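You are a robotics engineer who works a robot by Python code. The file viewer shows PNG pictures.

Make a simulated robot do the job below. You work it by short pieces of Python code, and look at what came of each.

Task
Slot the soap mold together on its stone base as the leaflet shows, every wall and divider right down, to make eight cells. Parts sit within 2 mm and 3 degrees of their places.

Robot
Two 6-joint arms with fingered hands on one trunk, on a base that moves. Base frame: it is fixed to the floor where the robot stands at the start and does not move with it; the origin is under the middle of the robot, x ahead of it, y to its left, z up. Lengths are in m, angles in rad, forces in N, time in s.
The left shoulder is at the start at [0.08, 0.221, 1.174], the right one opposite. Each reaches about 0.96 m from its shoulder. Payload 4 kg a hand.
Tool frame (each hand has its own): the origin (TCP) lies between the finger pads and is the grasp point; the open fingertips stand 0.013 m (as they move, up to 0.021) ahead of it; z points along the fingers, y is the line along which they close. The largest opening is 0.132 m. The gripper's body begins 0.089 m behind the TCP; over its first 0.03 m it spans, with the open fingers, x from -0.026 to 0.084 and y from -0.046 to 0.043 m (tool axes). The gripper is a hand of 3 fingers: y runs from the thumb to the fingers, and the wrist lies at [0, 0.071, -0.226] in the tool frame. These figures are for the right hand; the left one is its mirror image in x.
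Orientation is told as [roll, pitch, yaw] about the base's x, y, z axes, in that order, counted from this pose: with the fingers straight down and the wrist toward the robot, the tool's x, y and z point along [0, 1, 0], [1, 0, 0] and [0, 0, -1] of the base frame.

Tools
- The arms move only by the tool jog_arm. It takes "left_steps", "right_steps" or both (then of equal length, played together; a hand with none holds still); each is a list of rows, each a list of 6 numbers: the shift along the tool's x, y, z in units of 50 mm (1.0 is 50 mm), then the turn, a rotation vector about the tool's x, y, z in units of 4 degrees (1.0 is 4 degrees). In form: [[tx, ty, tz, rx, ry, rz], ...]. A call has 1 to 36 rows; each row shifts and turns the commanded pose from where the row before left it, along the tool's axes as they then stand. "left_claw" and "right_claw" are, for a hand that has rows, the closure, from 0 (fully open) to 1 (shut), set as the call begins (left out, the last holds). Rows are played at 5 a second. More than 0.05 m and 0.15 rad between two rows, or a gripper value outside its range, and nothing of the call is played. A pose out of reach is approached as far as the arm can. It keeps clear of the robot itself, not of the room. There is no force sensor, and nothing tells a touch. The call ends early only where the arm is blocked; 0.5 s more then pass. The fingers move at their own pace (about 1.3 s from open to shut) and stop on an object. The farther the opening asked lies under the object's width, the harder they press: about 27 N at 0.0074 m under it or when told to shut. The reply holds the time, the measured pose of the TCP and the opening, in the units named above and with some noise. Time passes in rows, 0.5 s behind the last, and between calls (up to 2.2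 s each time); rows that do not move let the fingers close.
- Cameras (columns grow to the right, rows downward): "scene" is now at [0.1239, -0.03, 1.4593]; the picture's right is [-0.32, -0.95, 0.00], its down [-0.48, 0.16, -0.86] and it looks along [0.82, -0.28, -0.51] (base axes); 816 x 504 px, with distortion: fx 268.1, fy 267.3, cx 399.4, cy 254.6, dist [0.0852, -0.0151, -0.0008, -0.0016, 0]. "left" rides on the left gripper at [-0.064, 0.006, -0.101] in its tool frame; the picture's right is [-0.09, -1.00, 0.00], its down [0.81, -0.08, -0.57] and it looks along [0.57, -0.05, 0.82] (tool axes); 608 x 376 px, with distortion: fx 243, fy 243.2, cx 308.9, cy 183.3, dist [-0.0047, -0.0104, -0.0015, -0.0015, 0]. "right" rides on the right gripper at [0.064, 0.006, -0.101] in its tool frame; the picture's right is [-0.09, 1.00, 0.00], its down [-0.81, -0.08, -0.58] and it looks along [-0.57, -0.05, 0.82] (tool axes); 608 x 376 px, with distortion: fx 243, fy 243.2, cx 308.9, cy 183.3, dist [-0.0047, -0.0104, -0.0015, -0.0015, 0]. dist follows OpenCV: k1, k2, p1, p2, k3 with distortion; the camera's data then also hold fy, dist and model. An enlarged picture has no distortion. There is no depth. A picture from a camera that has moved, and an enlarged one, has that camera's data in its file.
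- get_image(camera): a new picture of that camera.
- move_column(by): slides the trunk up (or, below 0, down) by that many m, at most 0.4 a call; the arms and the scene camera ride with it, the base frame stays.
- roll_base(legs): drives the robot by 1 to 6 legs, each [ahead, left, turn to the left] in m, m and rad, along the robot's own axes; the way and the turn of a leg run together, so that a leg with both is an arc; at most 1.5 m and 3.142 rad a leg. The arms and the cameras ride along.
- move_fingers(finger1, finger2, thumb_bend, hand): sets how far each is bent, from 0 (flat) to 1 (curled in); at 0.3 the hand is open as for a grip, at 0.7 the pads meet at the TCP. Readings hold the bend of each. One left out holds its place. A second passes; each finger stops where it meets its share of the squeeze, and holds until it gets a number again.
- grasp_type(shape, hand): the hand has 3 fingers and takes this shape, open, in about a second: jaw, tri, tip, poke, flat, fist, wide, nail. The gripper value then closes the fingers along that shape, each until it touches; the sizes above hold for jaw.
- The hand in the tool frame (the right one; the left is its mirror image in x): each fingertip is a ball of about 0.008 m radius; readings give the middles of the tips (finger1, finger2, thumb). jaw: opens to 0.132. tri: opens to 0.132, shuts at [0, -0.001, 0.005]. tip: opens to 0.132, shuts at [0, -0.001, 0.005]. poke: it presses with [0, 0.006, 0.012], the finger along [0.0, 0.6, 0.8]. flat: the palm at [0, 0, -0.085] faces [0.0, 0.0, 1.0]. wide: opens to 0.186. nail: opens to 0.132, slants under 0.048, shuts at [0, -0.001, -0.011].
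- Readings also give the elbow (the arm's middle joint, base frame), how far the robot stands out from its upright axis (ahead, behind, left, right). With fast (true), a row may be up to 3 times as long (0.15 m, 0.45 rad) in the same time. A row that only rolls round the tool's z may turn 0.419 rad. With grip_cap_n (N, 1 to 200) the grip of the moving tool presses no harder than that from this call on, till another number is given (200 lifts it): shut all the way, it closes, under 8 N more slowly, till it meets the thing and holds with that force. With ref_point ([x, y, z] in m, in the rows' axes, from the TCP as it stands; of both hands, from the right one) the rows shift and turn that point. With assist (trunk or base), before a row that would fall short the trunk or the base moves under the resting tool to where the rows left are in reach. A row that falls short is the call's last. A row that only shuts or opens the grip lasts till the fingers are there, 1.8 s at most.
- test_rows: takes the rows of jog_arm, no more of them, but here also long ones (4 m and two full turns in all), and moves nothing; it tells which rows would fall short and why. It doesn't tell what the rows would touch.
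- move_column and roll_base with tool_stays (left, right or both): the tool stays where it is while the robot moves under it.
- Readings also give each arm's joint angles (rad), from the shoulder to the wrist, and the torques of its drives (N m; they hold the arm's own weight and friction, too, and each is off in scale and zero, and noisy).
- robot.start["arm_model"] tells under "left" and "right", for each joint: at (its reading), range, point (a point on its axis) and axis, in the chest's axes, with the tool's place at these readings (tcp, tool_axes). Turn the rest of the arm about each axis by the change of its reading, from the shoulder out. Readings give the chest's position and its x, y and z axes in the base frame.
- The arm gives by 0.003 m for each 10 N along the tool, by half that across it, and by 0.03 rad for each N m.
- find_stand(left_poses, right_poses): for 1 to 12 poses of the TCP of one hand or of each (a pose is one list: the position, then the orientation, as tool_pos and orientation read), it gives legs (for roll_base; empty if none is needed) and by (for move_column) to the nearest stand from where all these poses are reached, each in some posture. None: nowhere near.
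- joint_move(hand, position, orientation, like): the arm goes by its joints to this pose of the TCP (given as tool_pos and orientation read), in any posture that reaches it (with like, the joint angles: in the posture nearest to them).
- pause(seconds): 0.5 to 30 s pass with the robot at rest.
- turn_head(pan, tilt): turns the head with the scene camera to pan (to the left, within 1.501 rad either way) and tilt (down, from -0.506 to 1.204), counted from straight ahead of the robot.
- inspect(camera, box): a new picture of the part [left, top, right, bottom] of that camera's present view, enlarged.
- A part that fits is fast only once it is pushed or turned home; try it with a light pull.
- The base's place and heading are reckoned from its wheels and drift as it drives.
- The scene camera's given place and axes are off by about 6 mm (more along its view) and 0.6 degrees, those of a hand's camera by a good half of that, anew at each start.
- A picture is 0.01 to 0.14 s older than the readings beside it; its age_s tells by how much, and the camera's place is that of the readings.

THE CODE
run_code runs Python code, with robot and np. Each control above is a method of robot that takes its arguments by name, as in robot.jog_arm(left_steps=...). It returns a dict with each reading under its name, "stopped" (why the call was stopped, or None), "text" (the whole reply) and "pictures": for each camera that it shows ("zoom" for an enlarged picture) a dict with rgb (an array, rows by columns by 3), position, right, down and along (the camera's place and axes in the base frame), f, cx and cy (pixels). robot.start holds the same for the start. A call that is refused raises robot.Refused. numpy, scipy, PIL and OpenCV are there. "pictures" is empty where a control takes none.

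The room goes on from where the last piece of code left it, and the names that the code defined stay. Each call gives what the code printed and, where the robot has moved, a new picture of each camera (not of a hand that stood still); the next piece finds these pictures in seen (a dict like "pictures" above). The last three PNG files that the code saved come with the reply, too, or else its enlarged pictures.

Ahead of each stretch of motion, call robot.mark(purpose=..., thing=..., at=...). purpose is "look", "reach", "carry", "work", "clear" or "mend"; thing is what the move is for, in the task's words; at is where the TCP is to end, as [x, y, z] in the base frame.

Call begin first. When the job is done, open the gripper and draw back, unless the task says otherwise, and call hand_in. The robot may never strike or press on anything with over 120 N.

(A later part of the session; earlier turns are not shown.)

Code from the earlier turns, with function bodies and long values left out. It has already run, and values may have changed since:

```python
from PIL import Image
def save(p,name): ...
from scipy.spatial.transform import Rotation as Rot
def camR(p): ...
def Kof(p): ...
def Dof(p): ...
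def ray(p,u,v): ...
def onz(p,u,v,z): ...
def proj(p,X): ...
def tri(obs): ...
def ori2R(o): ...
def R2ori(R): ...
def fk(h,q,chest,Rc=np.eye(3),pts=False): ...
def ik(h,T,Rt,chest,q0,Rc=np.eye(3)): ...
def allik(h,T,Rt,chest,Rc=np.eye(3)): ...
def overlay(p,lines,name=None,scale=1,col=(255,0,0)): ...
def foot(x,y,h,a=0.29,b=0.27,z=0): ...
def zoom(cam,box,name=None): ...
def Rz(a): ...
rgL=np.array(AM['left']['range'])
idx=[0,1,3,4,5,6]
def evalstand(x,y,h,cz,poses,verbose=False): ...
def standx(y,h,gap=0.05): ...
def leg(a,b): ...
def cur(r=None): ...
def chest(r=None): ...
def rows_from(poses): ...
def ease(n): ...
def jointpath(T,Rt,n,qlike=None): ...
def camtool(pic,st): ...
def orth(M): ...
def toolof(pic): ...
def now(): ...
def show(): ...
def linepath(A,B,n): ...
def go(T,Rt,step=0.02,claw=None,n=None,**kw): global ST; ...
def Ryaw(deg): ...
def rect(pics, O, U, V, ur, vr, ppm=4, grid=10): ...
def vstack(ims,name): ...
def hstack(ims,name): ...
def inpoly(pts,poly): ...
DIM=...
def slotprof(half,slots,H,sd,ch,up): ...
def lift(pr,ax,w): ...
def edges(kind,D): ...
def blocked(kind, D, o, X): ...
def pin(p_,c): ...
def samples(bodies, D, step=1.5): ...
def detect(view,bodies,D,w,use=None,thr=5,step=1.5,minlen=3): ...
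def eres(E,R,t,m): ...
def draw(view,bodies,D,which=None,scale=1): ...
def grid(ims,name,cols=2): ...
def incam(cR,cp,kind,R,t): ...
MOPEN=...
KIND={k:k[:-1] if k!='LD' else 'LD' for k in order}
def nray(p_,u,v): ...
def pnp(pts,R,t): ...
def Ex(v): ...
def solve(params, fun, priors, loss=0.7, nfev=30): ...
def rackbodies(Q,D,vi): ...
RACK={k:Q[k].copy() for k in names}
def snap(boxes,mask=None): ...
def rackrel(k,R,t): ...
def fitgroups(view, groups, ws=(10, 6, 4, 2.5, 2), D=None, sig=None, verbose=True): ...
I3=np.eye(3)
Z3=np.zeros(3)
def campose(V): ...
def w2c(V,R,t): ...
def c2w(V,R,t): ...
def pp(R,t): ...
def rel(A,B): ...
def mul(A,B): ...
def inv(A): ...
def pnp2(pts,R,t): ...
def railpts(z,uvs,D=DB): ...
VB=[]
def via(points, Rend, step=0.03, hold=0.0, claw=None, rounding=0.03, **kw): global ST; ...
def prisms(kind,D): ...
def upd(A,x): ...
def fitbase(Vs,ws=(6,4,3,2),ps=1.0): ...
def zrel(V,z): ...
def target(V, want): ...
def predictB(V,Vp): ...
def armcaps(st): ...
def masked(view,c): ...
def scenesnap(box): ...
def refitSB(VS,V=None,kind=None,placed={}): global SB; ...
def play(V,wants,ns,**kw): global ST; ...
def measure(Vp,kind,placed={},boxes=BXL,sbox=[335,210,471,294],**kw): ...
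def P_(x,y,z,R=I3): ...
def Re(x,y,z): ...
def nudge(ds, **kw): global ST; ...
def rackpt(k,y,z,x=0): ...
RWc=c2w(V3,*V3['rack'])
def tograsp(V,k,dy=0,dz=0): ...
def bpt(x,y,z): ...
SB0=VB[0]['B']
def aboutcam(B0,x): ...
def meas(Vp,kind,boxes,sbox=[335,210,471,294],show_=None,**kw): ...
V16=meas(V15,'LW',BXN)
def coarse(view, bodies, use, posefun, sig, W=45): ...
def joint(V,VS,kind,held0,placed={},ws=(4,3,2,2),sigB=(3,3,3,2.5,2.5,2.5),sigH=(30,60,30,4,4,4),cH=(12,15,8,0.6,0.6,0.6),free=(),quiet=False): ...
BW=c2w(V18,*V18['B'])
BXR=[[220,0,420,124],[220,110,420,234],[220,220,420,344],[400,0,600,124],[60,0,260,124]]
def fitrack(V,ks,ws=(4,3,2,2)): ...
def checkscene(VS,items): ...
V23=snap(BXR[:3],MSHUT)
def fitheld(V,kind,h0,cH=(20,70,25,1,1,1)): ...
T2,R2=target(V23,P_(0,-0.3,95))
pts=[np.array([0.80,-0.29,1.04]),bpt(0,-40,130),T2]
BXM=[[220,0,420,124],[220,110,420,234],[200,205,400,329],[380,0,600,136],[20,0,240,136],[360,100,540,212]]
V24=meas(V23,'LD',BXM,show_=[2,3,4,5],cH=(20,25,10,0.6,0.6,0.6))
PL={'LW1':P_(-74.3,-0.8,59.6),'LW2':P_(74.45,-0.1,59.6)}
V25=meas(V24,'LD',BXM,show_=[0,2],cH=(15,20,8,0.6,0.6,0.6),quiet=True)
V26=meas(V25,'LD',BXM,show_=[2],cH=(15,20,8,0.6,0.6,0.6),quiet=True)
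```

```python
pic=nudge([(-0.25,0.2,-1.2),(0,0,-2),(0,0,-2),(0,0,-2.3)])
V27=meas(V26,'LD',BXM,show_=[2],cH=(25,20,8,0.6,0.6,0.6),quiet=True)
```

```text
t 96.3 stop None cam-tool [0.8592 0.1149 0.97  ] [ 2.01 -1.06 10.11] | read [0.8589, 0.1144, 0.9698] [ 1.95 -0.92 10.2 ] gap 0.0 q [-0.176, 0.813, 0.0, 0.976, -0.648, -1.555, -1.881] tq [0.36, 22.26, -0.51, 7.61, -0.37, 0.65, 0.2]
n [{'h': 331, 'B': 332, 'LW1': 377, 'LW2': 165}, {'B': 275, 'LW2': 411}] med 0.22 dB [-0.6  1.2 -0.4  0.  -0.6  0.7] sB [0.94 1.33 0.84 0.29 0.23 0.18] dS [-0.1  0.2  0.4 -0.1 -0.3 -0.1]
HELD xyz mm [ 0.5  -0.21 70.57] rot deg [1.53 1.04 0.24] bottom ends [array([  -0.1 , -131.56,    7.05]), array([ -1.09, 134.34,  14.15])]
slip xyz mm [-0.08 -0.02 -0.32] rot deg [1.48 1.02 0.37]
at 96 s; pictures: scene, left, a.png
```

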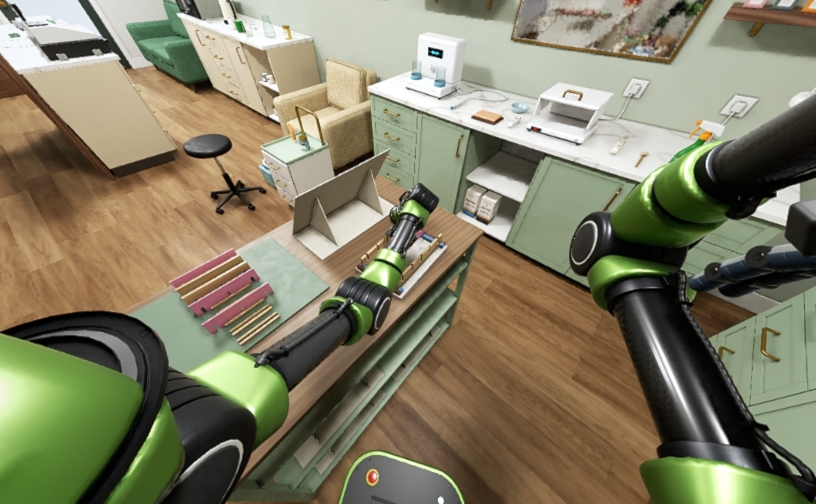

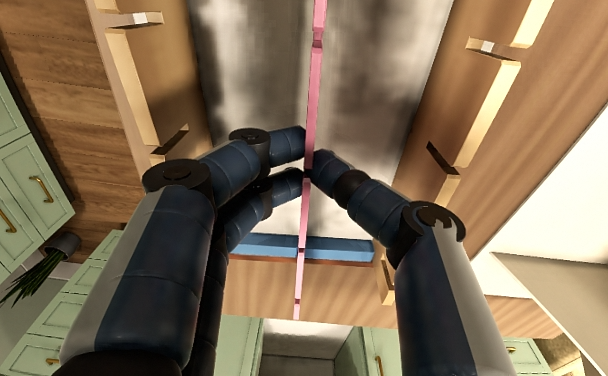

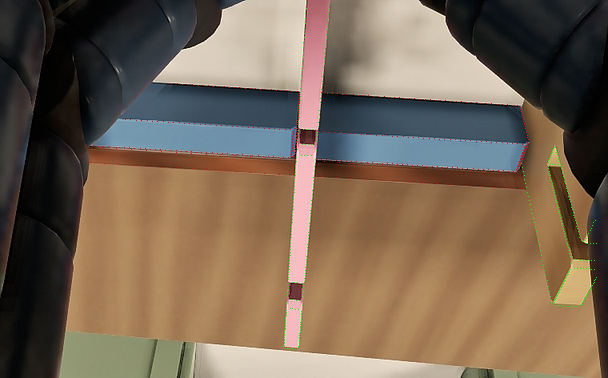

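```python
V27['zooms'].append(zoom('left',[250,225,352,288]))
joint(V27,V27['VS'],'LD',V27['held'],PL,quiet=True,cH=(10,20,8,0.6,0.6,0.6))
grid([Image.fromarray(V27['zooms'][-1]['rgb'])]+draw(V27,V27['bods'][0],DIM,[0,6]),'a.png',3)
save(zoom('scene',[392,215,450,255]),'b.png')
```

```text
n [{'h': 406, 'B': 552, 'LW1': 375, 'LW2': 165}, {'B': 276, 'LW2': 411}] med 0.24 dB [-0.4  1.4 -0.  -0.  -0.6  0.7] sB [0.92 1.17 0.81 0.28 0.23 0.18] dS [-0.1  0.2  0.4 -0.1 -0.3 -0. ]
HELD xyz mm [ 0.59 -0.23 70.48] rot deg [1.61 1.03 0.22] bottom ends [array([  -0.05, -131.49,    6.76]), array([ -0.94, 134.4 ,  14.26])]
at 96 s; pictures: a.png, b.png
```

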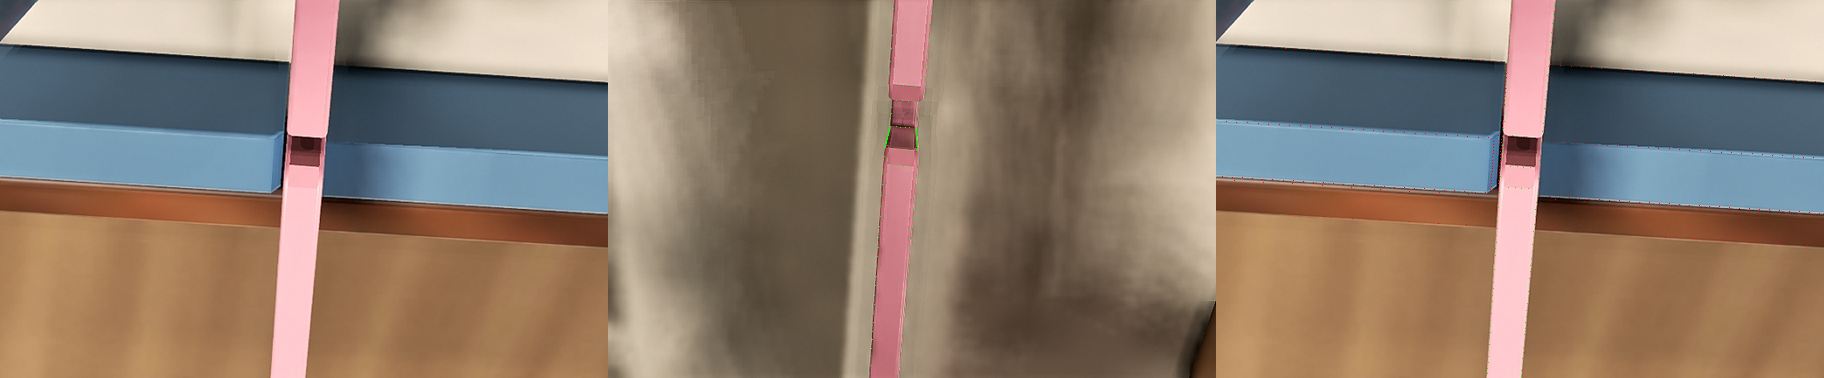

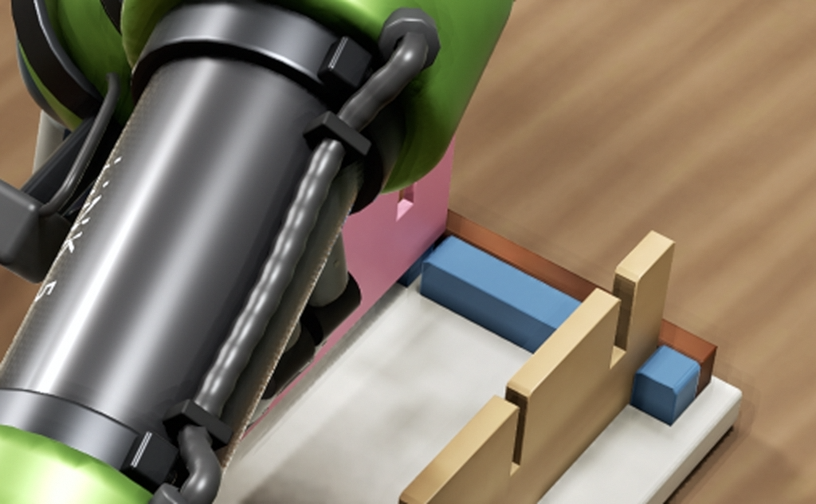

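```python
pic=nudge([(0.1,-0.9,0.4),(0.1,-0.8,0),(0,0,0),(0,0,-1.5),(0,0,-1.5)])
V28=meas(V27,'LD',BXM,show_=[2],cH=(25,20,8,0.6,0.6,0.6),quiet=True)
```

```text
t 97.4 stop None cam-tool [0.8594 0.113  0.9685] [ 1.94 -1.   10.02] | read [0.8578, 0.1135, 0.9672] [ 1.95 -0.92 10.14] gap 0.0 q [-0.176, 0.805, 0.0, 0.984, -0.648, -1.555, -1.881] tq [0.23, 21.7, -0.34, 7.76, -0.42, 0.48, 0.16]
n [{'h': 331, 'B': 323, 'LW1': 376, 'LW2': 155}, {'B': 273, 'LW2': 414}] med 0.23 dB [-1.6  2.2 -1.3 -0.4 -1.   1.6] sB [0.92 1.31 0.84 0.29 0.23 0.18] dS [-0.2  0.3  0.4 -0.2 -0.4 -0.1]
HELD xyz mm [ 0.79 -1.66 68.2 ] rot deg [2.12 0.88 0.04] bottom ends [array([  -0.12, -132.35,    3.33]), array([ -0.15, 133.47,  13.17])]
slip xyz mm [-0.02 -0.08  0.02] rot deg [ 0.51 -0.18 -0.16]
at 97 s; pictures: scene, a.png
```

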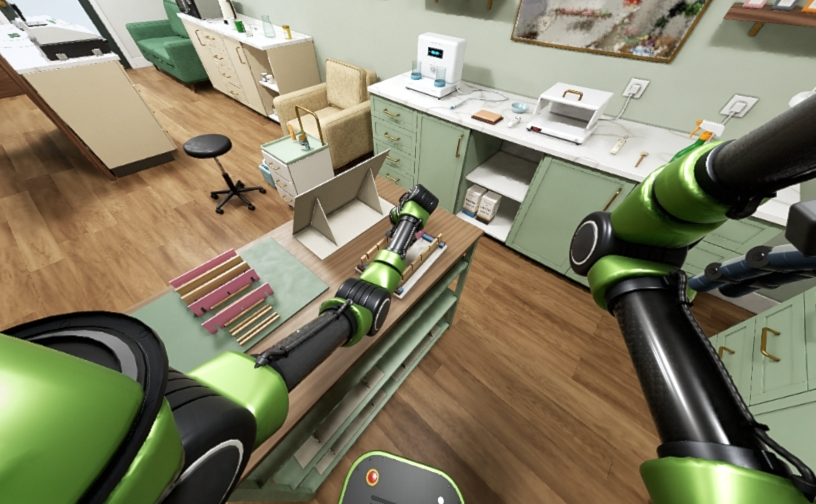

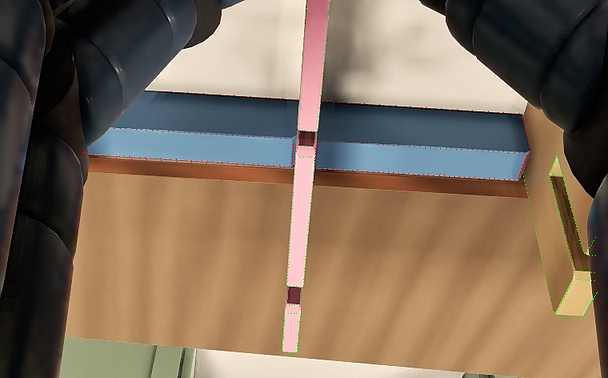

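```python
pic=nudge([(-0.2,-0.9,0),(0,0,0),(0,0,-2),(0,0.3,-2)])
V29=meas(V28,'LD',BXM,show_=[2],cH=(30,20,8,0.6,0.6,0.6),quiet=True)
```

```text
t 98.6 stop None cam-tool [0.8587 0.113  0.9654] [ 2.1  -0.99 10.05] | read [0.8591, 0.1128, 0.9659] [ 2.23 -0.97 10.2 ] gap 0.0 q [-0.176, 0.803, 0.0, 0.979, -0.648, -1.548, -1.876] tq [-0.34, 20.14, -0.45, 5.87, -0.17, 0.45, 0.18]
n [{'h': 333, 'B': 325, 'LW1': 369, 'LW2': 149}, {'B': 279, 'LW2': 419}] med 0.21 dB [-2.   1.9 -1.2 -1.3 -0.3  0.7] sB [0.92 1.31 0.84 0.29 0.23 0.18] dS [-0.3  0.3  0.4 -0.2 -0.2 -0.1]
HELD xyz mm [ 0.82 -2.42 66.3 ] rot deg [2.81 0.71 0.01] bottom ends [array([   0.02, -132.33,   -0.14]), array([  0.15, 133.36,  12.89])]
slip xyz mm [-0.11 -0.1   0.25] rot deg [ 0.5  -0.19 -0.05]
at 99 s; pictures: scene, a.png
```

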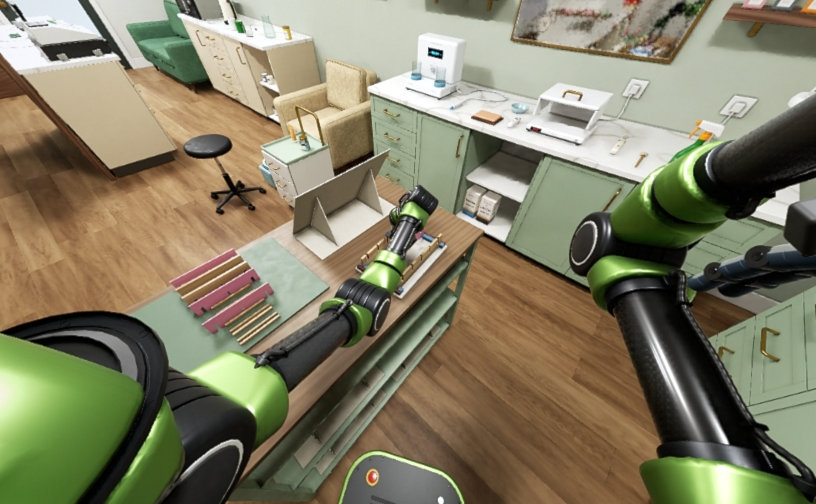

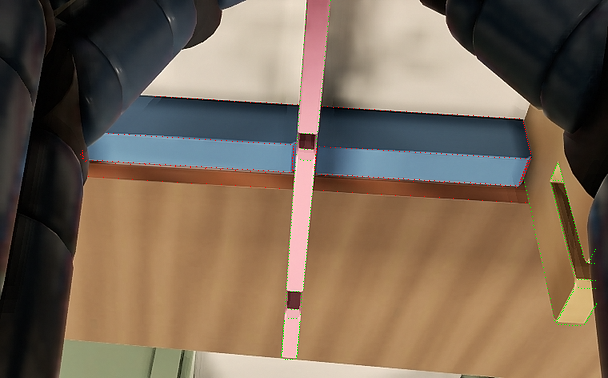

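```python
pic=nudge([(0,-0.8,0.9),(0,-0.8,0),(0,0,0),(0,0,-1.5),(0,0,-1.5)])
V30=meas(V29,'LD',BXM,show_=[2],cH=(35,20,8,0.6,0.6,0.6),quiet=True)
```

```text
t 100.2 stop None cam-tool [0.8597 0.1132 0.961 ] [ 2.01 -1.07 10.2 ] | read [0.8593, 0.1128, 0.9605] [ 1.95 -0.97 10.26] gap 0.0 q [-0.176, 0.799, 0.0, 0.974, -0.648, -1.543, -1.871] tq [0.65, 21.96, -0.48, 7.0, -0.84, -0.19, -0.22]
n [{'h': 566, 'B': 336, 'LW1': 366, 'LW2': 136}, {'B': 269, 'LW2': 419}] med 0.24 dB [-0.8  1.5 -0.1 -0.  -0.3  1.5] sB [0.89 1.28 0.84 0.29 0.22 0.17] dS [-0.3  0.3  0.5 -0.2 -0.4 -0.1]
HELD xyz mm [ 0.13 -1.3  60.73] rot deg [ 0.5   0.24 -0.11] bottom ends [array([  -0.39, -133.77,   -0.44]), array([  0.15, 132.22,   1.9 ])]
slip xyz mm [-0.48  1.2  -0.29] rot deg [-2.14 -0.42 -0.18]
at 100 s; pictures: scene, left, a.png
```

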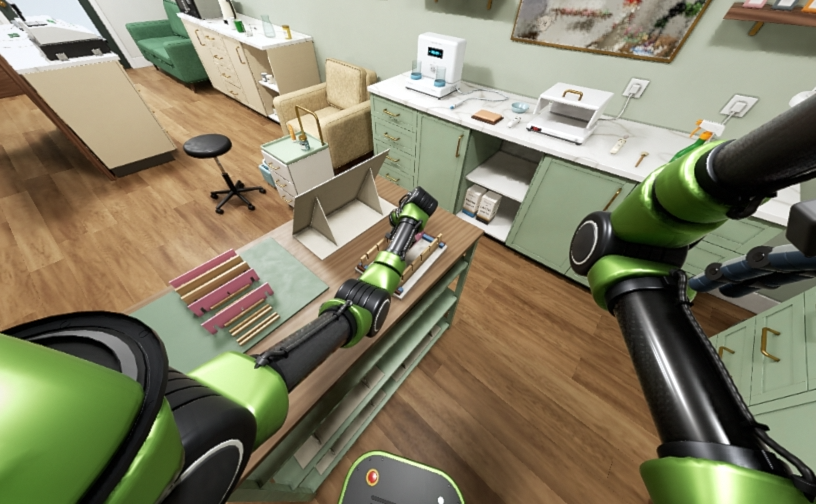

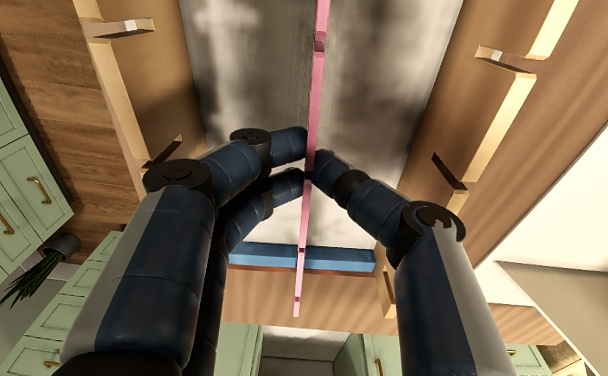

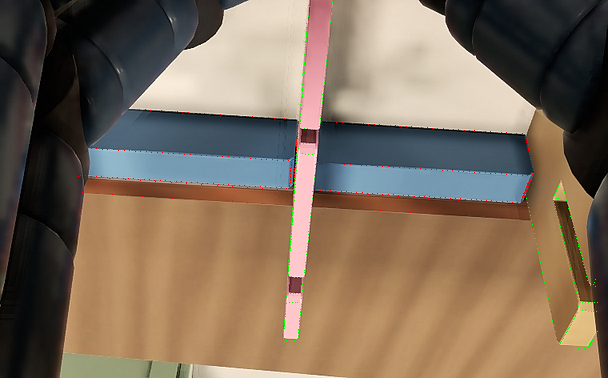

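```python
robot.mark(purpose='work',thing='long divider',at=(now()[0]-[0,0,0.0015]).tolist())
pic=nudge([(0,1.1,0),(0,1.0,-0.5),(0,0,-1.0)])
V31=meas(V30,'LD',BXM,show_=[2],cH=(20,20,8,0.6,0.6,0.6))
```

```text
t 100.9 stop None cam-tool [0.8584 0.1154 0.9581] [ 1.78 -1.03 10.19] | read [0.8576, 0.1143, 0.9584] [ 1.89 -1.03 10.26] gap 0.0 q [-0.176, 0.806, 0.0, 0.956, -0.648, -1.538, -1.866] tq [0.29, 22.99, -0.38, 7.37, -0.67, 0.45, 0.03]
n [{'h': 530, 'B': 332, 'LW1': 360, 'LW2': 137}, {'B': 271, 'LW2': 419}] med 0.24 dB [-2.2  2.7 -1.5 -0.6  1.2  0. ] sB [0.89 1.29 0.86 0.28 0.22 0.17] dS [-0.2  0.2  0.4 -0.1 -0.3 -0.1]
   LW1 xyz mm [-74.16  -0.86  59.57] rot deg [-0.01  0.33 -0.03]
   LW2 xyz mm [74.45 -0.21 59.6 ] rot deg [-0.    0.01  0.01]
HELD xyz mm [-0.15 -0.33 59.53] rot deg [-0.11  0.17 -0.09] bottom ends [array([  -0.53, -133.44,   -0.22]), array([ -0.12, 132.56,  -0.72])]
slip xyz mm [ 0.   -0.06  0.09] rot deg [-0.47 -0.06 -0.04]
at 101 s; pictures: scene, a.png
```

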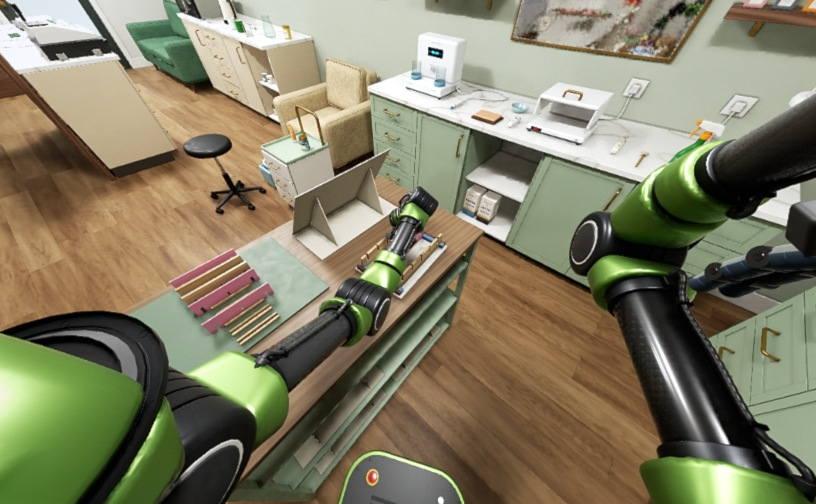

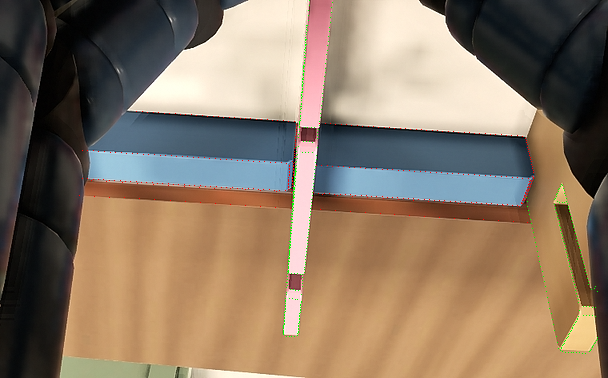

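```python
PL={'LW1':P_(-74.2,-0.85,59.6),'LW2':P_(74.45,-0.2,59.6),'LD':P_(-0.1,-0.35,59.6)}
robot.mark(purpose='clear',thing='long divider',at=(now()[0]+[0,0,0.1]).tolist())
ST=robot.jog_arm(left_steps=[[0]*6],left_claw=0.82);pic=show()
print([onz(V16['full'],*uv,0.898) for uv in [(222,20),(226,110),(236,312)]])
te=onz(V16['full'],226,110,0.898)[:2];tn=np.array([np.cos(np.radians(7.1)),np.sin(np.radians(7.1))]);t0=te
print('present gap',(np.array(ST['robot x, y, heading'][:2])-te)@tn)
yawC=np.radians(11.3-90)
posesB=[(k,rackpt(k,-27,z),ori2R([0,0,np.radians(7.06)])) for k in ('D1','D3') for z in (-11,70)]+[('b%d'%s,bpt(-27,s*108,z),ori2R([0,0,yawC])@Ex([l,0,0])) for s in (-1,1) for z,l in ((48,0.1),(48,-0.1),(140,0.1),(140,-0.1))]
def evalB(x,y,h,cz,verbose=False):
    out=[]
    for n,T,Rt in posesB:
        ch=np.array([x,y,cz]);q,e=ik('left',np.array(T),Rt,ch,[0.8,0.4,0,1.5,0.3,-1.4,2.6],Rz(h))
        mg=np.minimum(q-rgL[:,0],rgL[:,1]-q)[idx].min();el=fk('left',q,ch,Rz(h),True)[2][3]
        if verbose: print(n,q.round(2),round(e,4),round(mg,2),el.round(2),'edge',round((el[:2]-te)@tn,2))
        out.append((e,mg,el[2]-0.898,q[3]))
    o=np.array(out);return o[:,0].max(),o[:,1].min(),o[:,2].min(),o[:,3].min()
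for y,h,cz in [(-0.14,120,1.39),(-0.14,120,1.45),(-0.18,120,1.42),(-0.18,112,1.42),(-0.1,130,1.42)]:
    x=standx(y,np.radians(h),0.05);print(round(x,3),y,h,cz,np.round(evalB(x,y,np.radians(h),cz),3))
```

```text
t 102.1 stop None cam-tool [0.8582 0.1158 0.9581] [ 1.84 -0.94 10.01] | read [0.8573, 0.1147, 0.9584] [ 1.89 -0.86 10.14] gap 0.0237 q [-0.176, 0.806, 0.0, 0.958, -0.649, -1.536, -1.868] tq [0.03, 22.26, -0.39, 7.61, -0.45, 0.16, 0.04]
[array([1.0064, 0.0858, 0.898 ]), array([0.9998, 0.1433, 0.898 ]), array([0.9635, 0.4528, 0.898 ])]
present gap 0.3552599627503458
1.403 -0.14 120 1.39 [0.011 0.    0.116 0.778]
1.403 -0.14 120 1.45 [0.    0.123 0.176 0.502]
1.408 -0.18 120 1.42 [0.    0.085 0.146 0.776]
1.392 -0.18 112 1.42 [0.    0.046 0.146 0.833]
1.413 -0.1 130 1.42 [0.    0.042 0.146 0.276]
at 102 s; pictures: scene, left
```

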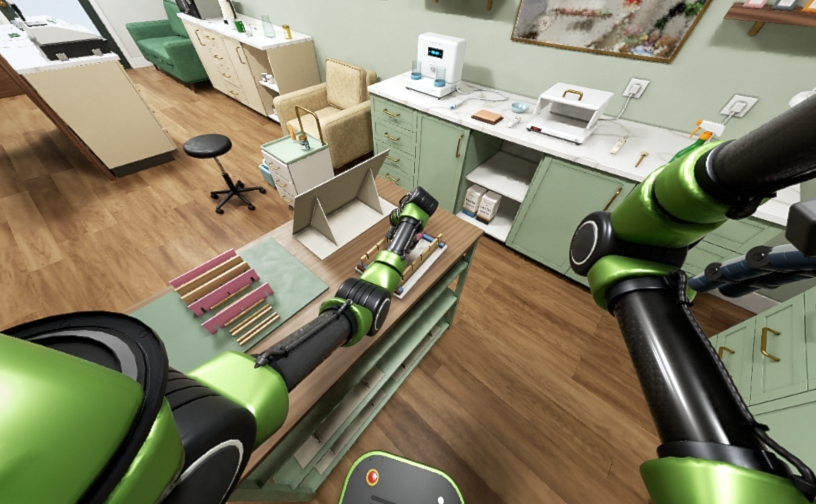

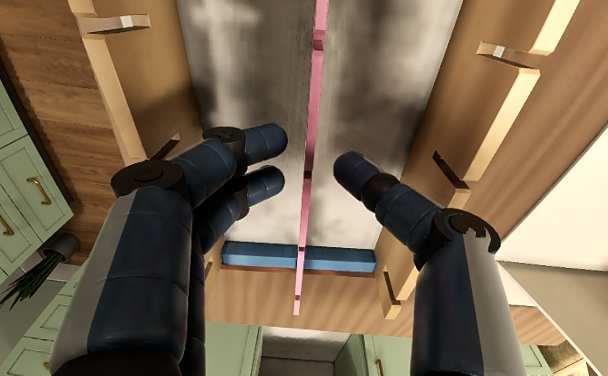

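```python
SBs=(1.403,-0.16,np.radians(120),1.44);evalB(*SBs,True)
from scipy.interpolate import CubicSpline
def handpts(T,Rt,J):
    loc=np.array([[0,0,0.013],[0,0.045,-0.04],[0,-0.045,-0.04],[-0.085,0.006,-0.1],[0.03,0,-0.1],[0,0.045,-0.1],[0,-0.046,-0.1]])
    return np.r_[T+loc@Rt.T,[J[5],J[6]]]
LA,LB=np.array([0.636,-0.131,1.135]),np.array([0.59,0.29,1.135])
def leafdist(X):
    d=[]
    for z,dx in((0,0),(-0.06,-0.032),(-0.12,-0.064)):
        a=LA+[dx,0,z];b=LB+[dx,0,z];s=np.clip((X-a)@(b-a)/((b-a)@(b-a)),0,1);d.append(np.linalg.norm(X-a-s[:,None]*(b-a),axis=1).min())
    return min(d)
ch,Rc=chest();T,Rt=now()
qa,_=ik('left',T+[0,0,0.07],Rt,ch,ST['left_joint angles'],Rc)
qb,e=ik('left',np.array([0.72,-0.43,1.10]),Ryaw(7.06),np.array([SBs[0],SBs[1],SBs[3]]),[1.4,0.4,0,1.8,0.3,-1.6,2.8],Rz(SBs[2]));print(qa,qb,e)
for s in np.linspace(0,1,11):
    T_,R_,J=fk('left',qa+(qb-qa)*s,ch,Rc,True);X=handpts(T_,R_,J);print(round(s,1),T_,'minz',X[:,2].min().round(3),'leaf',leafdist(X).round(3),'elbow',J[3].round(2))
```

```text
D1 [ 1.56  0.22  0.    1.73  0.25 -1.3   2.76] 0.0 0.24 [ 1.07 -0.26  1.08] edge 0.02
D1 [ 1.56  0.3   0.    1.87  0.24 -1.51  2.82] 0.0 0.18 [ 1.05 -0.27  1.09] edge -0.01
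D3 [ 1.44  0.86  0.    0.67  0.22 -0.86  2.79] 0.0 0.21 [ 0.89 -0.32  1.23] edge -0.17
D3 [ 1.44  0.85  0.    0.92  0.19 -1.1   2.85] 0.0 0.15 [ 0.89 -0.32  1.22] edge -0.17
b-1 [ 0.69 -0.12  0.    2.12  0.65 -1.52  2.26] 0.0 0.45 [ 1.18 -0.2   1.06] edge 0.14
b-1 [ 0.58 -0.04  0.    2.07  0.46 -1.63  2.36] 0.0 0.37 [ 1.15 -0.19  1.06] edge 0.11
b-1 [ 0.69  0.    0.    2.29  0.67 -1.75  2.44] 0.0 0.26 [ 1.14 -0.19  1.07] edge 0.1
b-1 [ 0.58  0.09  0.    2.24  0.48 -1.89  2.49] 0.0 0.12 [ 1.11 -0.17  1.07] edge 0.07
b1 [ 0.29  0.27  0.    1.65  0.45 -1.26  2.54] 0.0 0.46 [ 1.07 -0.11  1.09] edge 0.04
b1 [ 0.24  0.38  0.    1.53  0.31 -1.4   2.61] 0.0 0.39 [ 1.05 -0.08  1.11] edge 0.03
b1 [ 0.29  0.36  0.    1.81  0.43 -1.48  2.64] 0.0 0.36 [ 1.05 -0.09  1.1 ] edge 0.02
b1 [ 0.24  0.47  0.    1.69  0.31 -1.63  2.68] 0.0 0.32 [ 1.03 -0.06  1.12] edge 0.01
[-0.1767  0.8624  0.      1.0513 -0.6494 -1.6569 -1.9614] [ 1.5645  0.3832  0.      1.9859  0.2496 -1.7066  2.8661] 1.0079971350812846e-11
0.0 [0.8582 0.1158 1.0281] minz 1.015 leaf 0.2 elbow [ 1.07 -0.18  1.18]
0.1 [0.7601 0.0937 1.0355] minz 1.023 leaf 0.116 elbow [ 1.03 -0.22  1.16]
0.2 [0.6537 0.0356 1.0573] minz 1.048 leaf 0.044 elbow [ 0.99 -0.26  1.15]
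0.3 [ 0.5585 -0.0658  1.0838] minz 1.075 leaf 0.014 elbow [ 0.97 -0.31  1.13]
0.4 [ 0.4956 -0.2028  1.1046] minz 1.082 leaf 0.03 elbow [ 0.96 -0.35  1.12]
0.5 [ 0.4782 -0.3553  1.1127] minz 1.086 leaf 0.153 elbow [ 0.96 -0.4   1.11]
0.6 [ 0.5066 -0.4981  1.1061] minz 1.086 leaf 0.29 elbow [ 0.96 -0.44  1.1 ]
0.7 [ 0.5683 -0.6103  1.0883] minz 1.081 leaf 0.38 elbow [ 0.98 -0.48  1.09]
0.8 [ 0.6432 -0.6824  1.0671] minz 1.057 leaf 0.463 elbow [ 1.   -0.52  1.08]
0.9 [ 0.7123 -0.7178  1.0519] minz 1.04 leaf 0.532 elbow [ 1.02 -0.54  1.07]
1.0 [ 0.7641 -0.7303  1.0509] minz 1.038 leaf 0.583 elbow [ 1.05 -0.56  1.06]
at 102 s; pictures: none, as the robot has not moved
```

```python
def qpath(s,pa=3.0,p1=2.0,p7=1.3):
    w=np.array([1-(1-s)**p1,1-(1-s)**pa,0,1-(1-s)**pa,s,s,s**p7]);q=qa+(qb-qa)*w
    q[3]+=0.35*np.sin(np.pi*min(1,s*1.0))**1*(1-s);q[1]-=0.1*np.sin(np.pi*s)*(1-s);return q
ss=np.linspace(0,1,201);F=[fk('left',qpath(s),ch,Rc,True) for s in ss]
for s,(T_,R_,J) in list(zip(ss,F))[::14]:
    X=handpts(T_,R_,J);print(round(s,2),qpath(s).round(2),T_,'minz',X[:,2].min().round(3),'leaf',leafdist(X).round(3),'elbow',J[3].round(2))
cost=np.r_[0,np.cumsum([max(np.linalg.norm(b[0]-a[0])/0.048,Rot.from_matrix(a[1].T@b[1]).magnitude()/0.145) for a,b in zip(F[:-1],F[1:])])];print(cost[-1])
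```

```text
0.0 [-0.18  0.86  0.    1.05 -0.65 -1.66 -1.96] [0.8582 0.1158 1.0281] minz 1.015 leaf 0.2 elbow [ 1.07 -0.18  1.18]
0.07 [ 0.06  0.75  0.    1.31 -0.59 -1.66 -1.81] [0.7427 0.0353 1.0457] minz 1.033 leaf 0.086 elbow [ 1.02 -0.24  1.14]
0.14 [ 0.28  0.65  0.    1.52 -0.52 -1.66 -1.59] [ 0.6538 -0.0612  1.0726] minz 1.061 leaf 0.022 elbow [ 1.   -0.3   1.12]
0.21 [ 0.48  0.57  0.    1.69 -0.46 -1.67 -1.33] [ 0.5912 -0.1684  1.1054] minz 1.096 leaf 0.024 elbow [ 0.99 -0.36  1.1 ]
0.28 [ 0.66  0.51  0.    1.83 -0.4  -1.67 -1.04] [ 0.5536 -0.281   1.1394] minz 1.133 leaf 0.146 elbow [ 0.99 -0.4   1.08]
0.35 [ 0.83  0.46  0.    1.93 -0.33 -1.67 -0.73] [ 0.539  -0.394   1.1697] minz 1.15 leaf 0.23 elbow [ 1.   -0.44  1.07]
0.42 [ 0.98  0.42  0.    2.   -0.27 -1.68 -0.4 ] [ 0.5445 -0.503   1.1917] minz 1.159 leaf 0.297 elbow [ 1.01 -0.47  1.06]
0.49 [ 1.11  0.4   0.    2.04 -0.21 -1.68 -0.05] [ 0.5669 -0.6031  1.2018] minz 1.162 leaf 0.369 elbow [ 1.02 -0.49  1.06]
0.56 [ 1.23  0.38  0.    2.06 -0.15 -1.68  0.31] [ 0.6022 -0.6894  1.1983] minz 1.158 leaf 0.444 elbow [ 1.03 -0.51  1.06]
0.63 [ 1.33  0.37  0.    2.06 -0.08 -1.69  0.69] [ 0.645  -0.7568  1.1814] minz 1.149 leaf 0.519 elbow [ 1.04 -0.53  1.06]
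0.7 [ 1.41  0.37  0.    2.05 -0.02 -1.69  1.07] [ 0.6893 -0.8011  1.1539] minz 1.135 leaf 0.565 elbow [ 1.04 -0.54  1.06]
0.77 [ 1.47  0.37  0.    2.03  0.04 -1.7   1.48] [ 0.7285 -0.8201  1.1207] minz 1.113 leaf 0.59 elbow [ 1.05 -0.55  1.06]
0.84 [ 1.52  0.38  0.    2.01  0.11 -1.7   1.89] [ 0.7567 -0.8143  1.0883] minz 1.078 leaf 0.607 elbow [ 1.05 -0.56  1.06]
0.91 [ 1.55  0.38  0.    1.99  0.17 -1.7   2.31] [ 0.7701 -0.7872  1.0633] minz 1.051 leaf 0.605 elbow [ 1.05 -0.56  1.06]
0.98 [ 1.56  0.38  0.    1.99  0.23 -1.71  2.74] [ 0.7676 -0.7444  1.0514] minz 1.038 leaf 0.588 elbow [ 1.05 -0.56  1.06]
43.59070973913114
at 102 s; pictures: none, as the robot has not moved
```

```python
def sst(x): x=np.clip(x,0,1);return x*x*(3-2*x)
qa,_=ik('left',T+[0.01,-0.012,0.07],Rt,ch,ST['left_joint angles'],Rc)
def qpath(s):
    w=np.array([1-(1-s)**1.8,1-(1-s)**4,0,1-(1-s)**4,s,s,np.clip((s-0.12)/0.88,0,1)**1.25]);q=qa+(qb-qa)*w
    b=np.sin(np.pi*s**0.6)*(1-s);q[3]+=0.45*b;q[1]-=0.3*b;return q
F=[fk('left',qpath(s),ch,Rc,True) for s in ss]
for s,(T_,R_,J) in list(zip(ss,F))[::14]:
    X=handpts(T_,R_,J);print(round(s,2),qpath(s).round(2),T_,'minz',X[:,2].min().round(3),'leaf',leafdist(X).round(3),'elbow',J[3].round(2))
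print(min(leafdist(handpts(*f)) for f in F))
cost=np.r_[0,np.cumsum([max(np.linalg.norm(b[0]-a[0])/0.05,Rot.from_matrix(a[1].T@b[1]).magnitude()/0.2) for a,b in zip(F[:-1],F[1:])])];print(cost[-1])
off=np.zeros(3)
e_=np.linspace(0,1,34);e_=0.75*e_+0.25*sst(e_)
ps=[(T,Rt),(T+[0,0,0.015],Rt),(T+[0.002,-0.002,0.042],Rt)]+[fk('left',qpath(np.interp(c*cost[-1],cost,ss)),ch,Rc) for c in e_]
rw=rows_from(ps);print(len(rw),np.linalg.norm(np.array(rw)[:,:3],axis=1).max(),np.linalg.norm(np.array(rw)[:,3:],axis=1).max())
print(robot.test_rows(left_steps=rw)['text'])
```

```text
0.0 [-0.18  0.81  0.    1.15 -0.65 -1.7  -1.98] [0.8682 0.1038 1.0281] minz 1.015 leaf 0.209 elbow [ 1.07 -0.19  1.16]
0.07 [ 0.03  0.54  0.    1.61 -0.59 -1.7  -1.98] [ 0.798  -0.0132  1.0211] minz 1.008 leaf 0.134 elbow [ 1.06 -0.28  1.09]
0.14 [ 0.23  0.41  0.    1.85 -0.53 -1.7  -1.94] [ 0.7497 -0.1118  1.0333] minz 1.021 leaf 0.098 elbow [ 1.06 -0.34  1.06]
0.21 [ 0.42  0.33  0.    1.99 -0.46 -1.7  -1.7 ] [ 0.7059 -0.1895  1.0564] minz 1.046 leaf 0.115 elbow [ 1.06 -0.38  1.05]
0.28 [ 0.6   0.28  0.    2.08 -0.4  -1.7  -1.41] [ 0.6651 -0.2654  1.0847] minz 1.076 leaf 0.135 elbow [ 1.06 -0.41  1.04]
0.35 [ 0.76  0.27  0.    2.13 -0.34 -1.7  -1.08] [ 0.6296 -0.3472  1.1142] minz 1.108 leaf 0.2 elbow [ 1.06 -0.44  1.04]
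0.42 [ 0.91  0.27  0.    2.14 -0.27 -1.7  -0.72] [ 0.6048 -0.4373  1.1404] minz 1.119 leaf 0.28 elbow [ 1.06 -0.46  1.04]
0.49 [ 1.04  0.28  0.    2.13 -0.21 -1.7  -0.34] [ 0.5961 -0.5329  1.159 ] minz 1.126 leaf 0.322 elbow [ 1.06 -0.48  1.04]
0.56 [ 1.17  0.29  0.    2.11 -0.15 -1.7   0.05] [ 0.6062 -0.6267  1.1665] minz 1.128 leaf 0.385 elbow [ 1.05 -0.49  1.04]
0.63 [ 1.27  0.31  0.    2.08 -0.08 -1.7   0.47] [ 0.6337 -0.709   1.1609] minz 1.126 leaf 0.463 elbow [ 1.05 -0.51  1.05]
0.7 [ 1.36  0.34  0.    2.06 -0.02 -1.7   0.9 ] [ 0.6728 -0.7704  1.143 ] minz 1.12 leaf 0.541 elbow [ 1.05 -0.53  1.05]
0.77 [ 1.44  0.35  0.    2.03  0.04 -1.7   1.34] [ 0.7143 -0.8045  1.1164] minz 1.11 leaf 0.572 elbow [ 1.05 -0.54  1.05]
0.84 [ 1.5   0.37  0.    2.01  0.11 -1.71  1.79] [ 0.7485 -0.8091  1.0873] minz 1.078 leaf 0.595 elbow [ 1.05 -0.55  1.06]
0.91 [ 1.54  0.38  0.    1.99  0.17 -1.71  2.25] [ 0.7676 -0.7872  1.0633] minz 1.052 leaf 0.603 elbow [ 1.05 -0.56  1.06]
0.98 [ 1.56  0.38  0.    1.99  0.23 -1.71  2.73] [ 0.7677 -0.7451  1.0514] minz 1.038 leaf 0.588 elbow [ 1.05 -0.56  1.06]
0.09624864125933455
33.88867876052239
36 0.9795516874484022 3.309361254607401
every row is in reach
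left fingertips at the last pose, as now bent (base frame): [[0.789, -0.74, 1.044], [0.785, -0.717, 1.044], [0.748, -0.737, 1.045]]
at 102 s; pictures: scene
```

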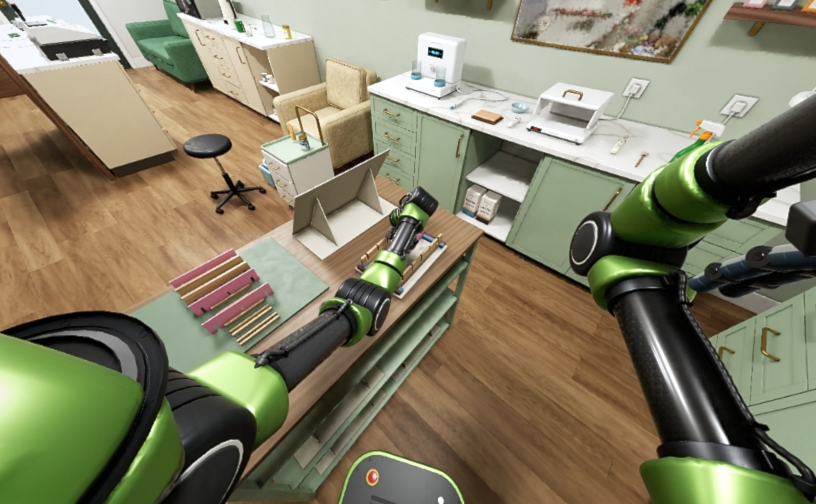

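```python
robot.mark(purpose='reach',thing='first end wall',at=rackpt('E1',-27,-10).tolist())
ST=robot.jog_arm(left_steps=rw,fast=True);pic=show()
if ST['stopped'] is None and ST['left_joint angles'][6]>2.6:
    VS=scenesnap([335,213,485,306]);b=checkscene(VS,PL);save(VS['full'],'a.png')
    ST=robot.move_column(by=0.048)
    ST=robot.roll_base(legs=[leg(ST['robot x, y, heading'],SBs[:3])]);pic=show();print(ST['robot x, y, heading'],ST['chest position'],ST['text'][-120:])
```

```text
t 110.0 stop None cam-tool [ 0.7683 -0.7326  1.0491] [-0.02 -0.24 12.1 ] | read [0.7666, -0.7331, 1.0481] [ 0.11 -0.23 12.2 ] gap 0.0237 q [1.576, 0.375, 0.0, 1.991, 0.258, -1.709, 2.864] tq [0.19, 14.23, -0.53, 6.81, 0.14, 0.53, 0.07]
base vs first xyz mm [ 0.31  0.68 -0.35] rot deg [-0.02  0.01 -0.  ]
LW1 xyz mm [-73.96  -1.07  59.64] rot deg [-0.06  0.18  0.06]
LW2 xyz mm [74.7  -0.46 59.77] rot deg [-0.07  0.35  0.05]
LD xyz mm [ 0.15 -0.63 59.73] rot deg [-0.01  0.12  0.04]
t 113.9 stop None cam-tool [ 0.7182 -0.4321  1.0967] [ 0.19 -0.27  7.18] | read [0.7156, -0.4323, 1.0959] [ 0.23 -0.06  7.1 ] gap 0.0237 q [1.578, 0.379, 0.0, 1.991, 0.262, -1.71, 2.862] tq [-0.72, 14.69, -0.38, 6.81, 0.05, 0.41, 0.07]
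[1.3998, -0.1621, 2.095] [1.3951, -0.1599, 1.4379] 
chest axes: [[-0.5005, 0.8657, -0.001], [-0.8657, -0.5005, -0.0016], [-0.0019, 0.0, 1.0]]
head pan, tilt: [0.251, 0.85]
at 114 s; pictures: scene, right, left, a.png
```

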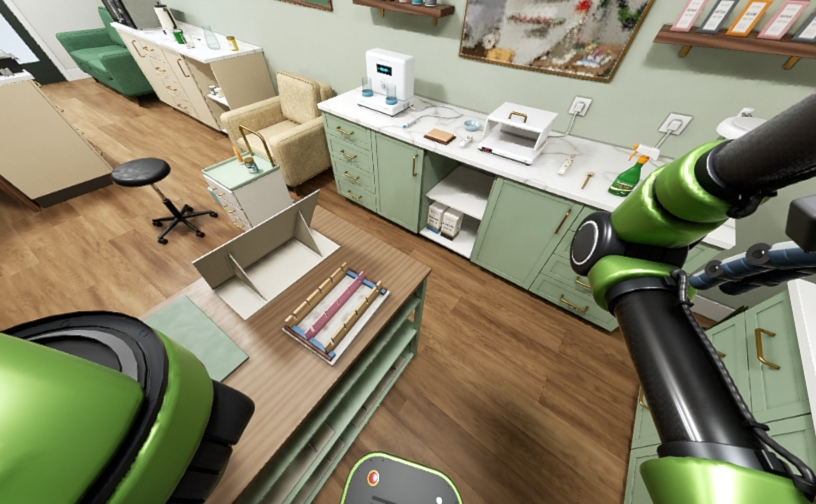

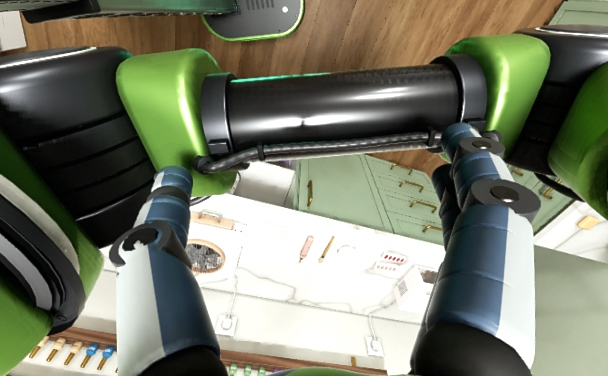

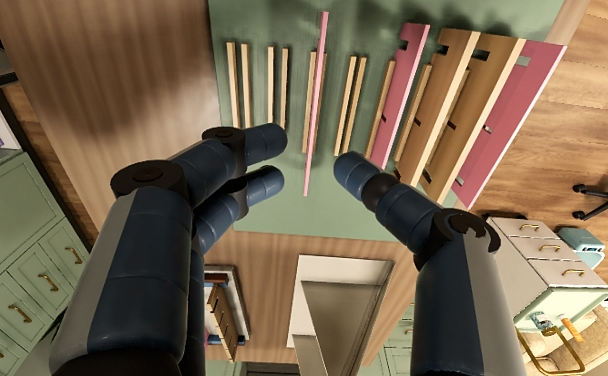

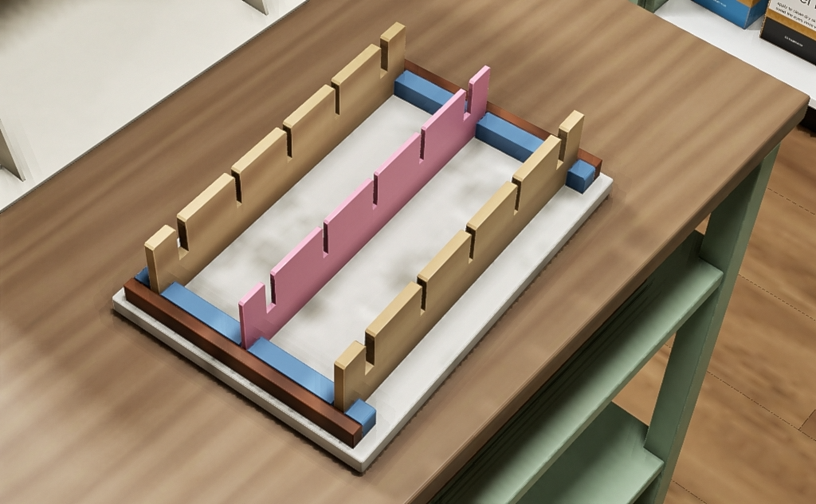

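```python
SBOX=[255,255,435,366]
VS=scenesnap(SBOX)
BWsA=c2w(VB[0],*SB0);B0=w2c(VS,*BWsA);mem={'B':('B',I3,Z3),**{n:(KIND[n],*p_) for n,p_ in PL.items()}}
x=coarse(VS,{k:(v[0],*mul(B0,v[1:])) for k,v in mem.items()},list(mem),lambda x:mul(upd(B0,x),inv(B0)),[2,2,8,5,5,3])
g,b=fitgroups(VS,{'B':(*upd(B0,x),mem)},ws=(4,3,2,2));SB0A=SB0;SB0=g['B'];BWsB=c2w(VS,*SB0);print(pp(*BWsA),pp(*BWsB))
ims=draw(VS,b,DIM,scale=0.745)
V32=snap([[270,0,470,124],[270,100,470,224],[410,0,608,124],[410,100,608,224]],MOPEN)
rest=['D1','D2','E1','E2','D3'];b=fitrack(V32,rest);print('was',pp(*RWc))
grid(ims+draw(V32,b,DIM,[0,2,3]),'a.png')
```

```text
fit n {'LD': 748, 'B': 979, 'LW1': 798, 'LW2': 780} med 0.17 {'B': array([1.39, 1.77, 0.67, 0.24, 0.16, 0.4 ])}
xyz mm [861.86 105.23 903.84] rot deg [-0.4   0.22 11.93] xyz mm [865.09 110.11 906.04] rot deg [-0.36  0.36 11.79]
fit n {'D1': 445, 'D3': 276, 'D2': 335, 'E1': 631, 'E2': 431} med 0.26 {'rack': array([1.42, 1.05, 0.48, 0.05, 0.13, 0.25])}
rack world xyz mm [ 791.86 -394.85  961.61] rot deg [0.5  0.1  6.95] cam in rack [-71.84 -90.04 235.96]
was xyz mm [ 791.74 -395.14  958.99] rot deg [0.51 0.13 7.06]
at 114 s; pictures: a.png
```

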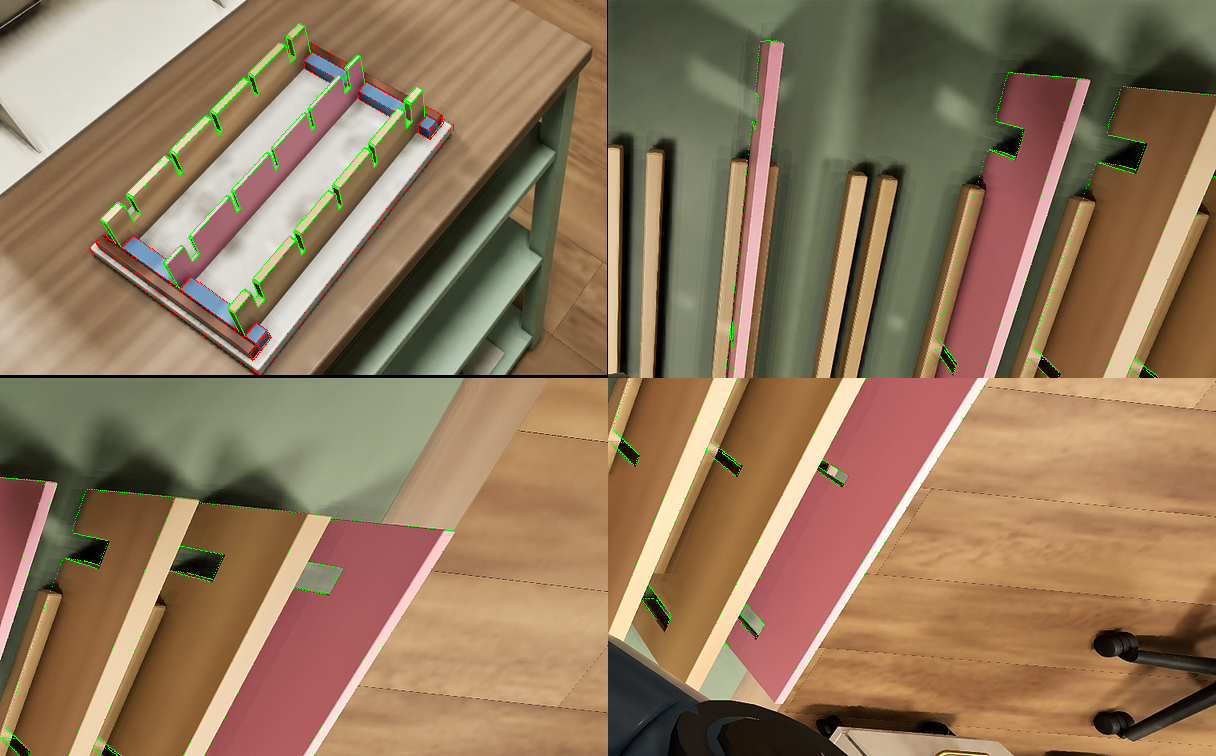

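```python
RWc=c2w(V32,*V32['rack'])
# refine each remaining part's place in the racks
g,b=fitgroups(V32,{k:(*mul(V32['rack'],rackrel(k,I3,Z3)[1:]),{k:(KIND[k],I3,Z3)}) for k in rest},ws=(3,2,2),sig={k:[0.5,10,2,1,1,0.1] for k in rest},verbose=False)
for k in rest:
    R_,t_=rel(V32['rack'],g[k]);print(k,pp(R_,t_),RACK[k].round(2))
DY=-27
T2,R2=tograsp(V32,'E1',DY,35)
robot.mark(purpose='reach',thing='first end wall',at=(T2-[0,0,0.035]).tolist())
pic=via([T2+[0.01,0,0.04],T2],R2,step=0.025,claw=0.81)
V33=snap(BXR,MOPEN);b=fitrack(V33,rest);grid(draw(V33,b,DIM,[0,1]),'a.png')
```

```text
D1 xyz mm [-84.28  -0.03  -0.  ] rot deg [ 0.   -0.55 -0.06] [-84.27  -0.29  -1.95 -11.53]
D2 xyz mm [-168.48   -0.09    0.01] rot deg [ 0.   -0.13 -0.07] [-168.49   -0.07   -0.97   -0.98]
E1 xyz mm [-210.59   -0.12   -0.02] rot deg [-0.   -0.66 -0.03] [-210.55    0.01   -0.3     0.55]
E2 xyz mm [-252.71    0.02    0.01] rot deg [ 0.   -0.22 -0.04] [-252.82    0.12   -0.01    0.25]
D3 xyz mm [-294.77    0.02    0.02] rot deg [ 0.   -0.16 -0.03] [-294.7    0.     0.     0. ]
t 116.3 stop None cam-tool [ 0.5833 -0.4444  0.9873] [-0.19 -0.11  7.11] | read [0.5824, -0.4453, 0.9854] [-0.06  0.    7.16] gap 0.0254 q [1.478, 0.546, 0.0, 1.358, 0.208, -1.232, 2.834] tq [-0.35, 18.72, -0.46, 7.71, 0.08, 0.54, 0.07]
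fit n {'D1': 109, 'D3': 296, 'D2': 271, 'E1': 412, 'E2': 346} med 0.41 {'rack': array([1.15, 0.71, 0.28, 0.03, 0.09, 0.17])}
rack world xyz mm [ 787.42 -395.8   960.86] rot deg [ 0.25 -0.11  6.89] cam in rack [-201.78  -86.53  127.83]
at 116 s; pictures: scene, left, a.png
```

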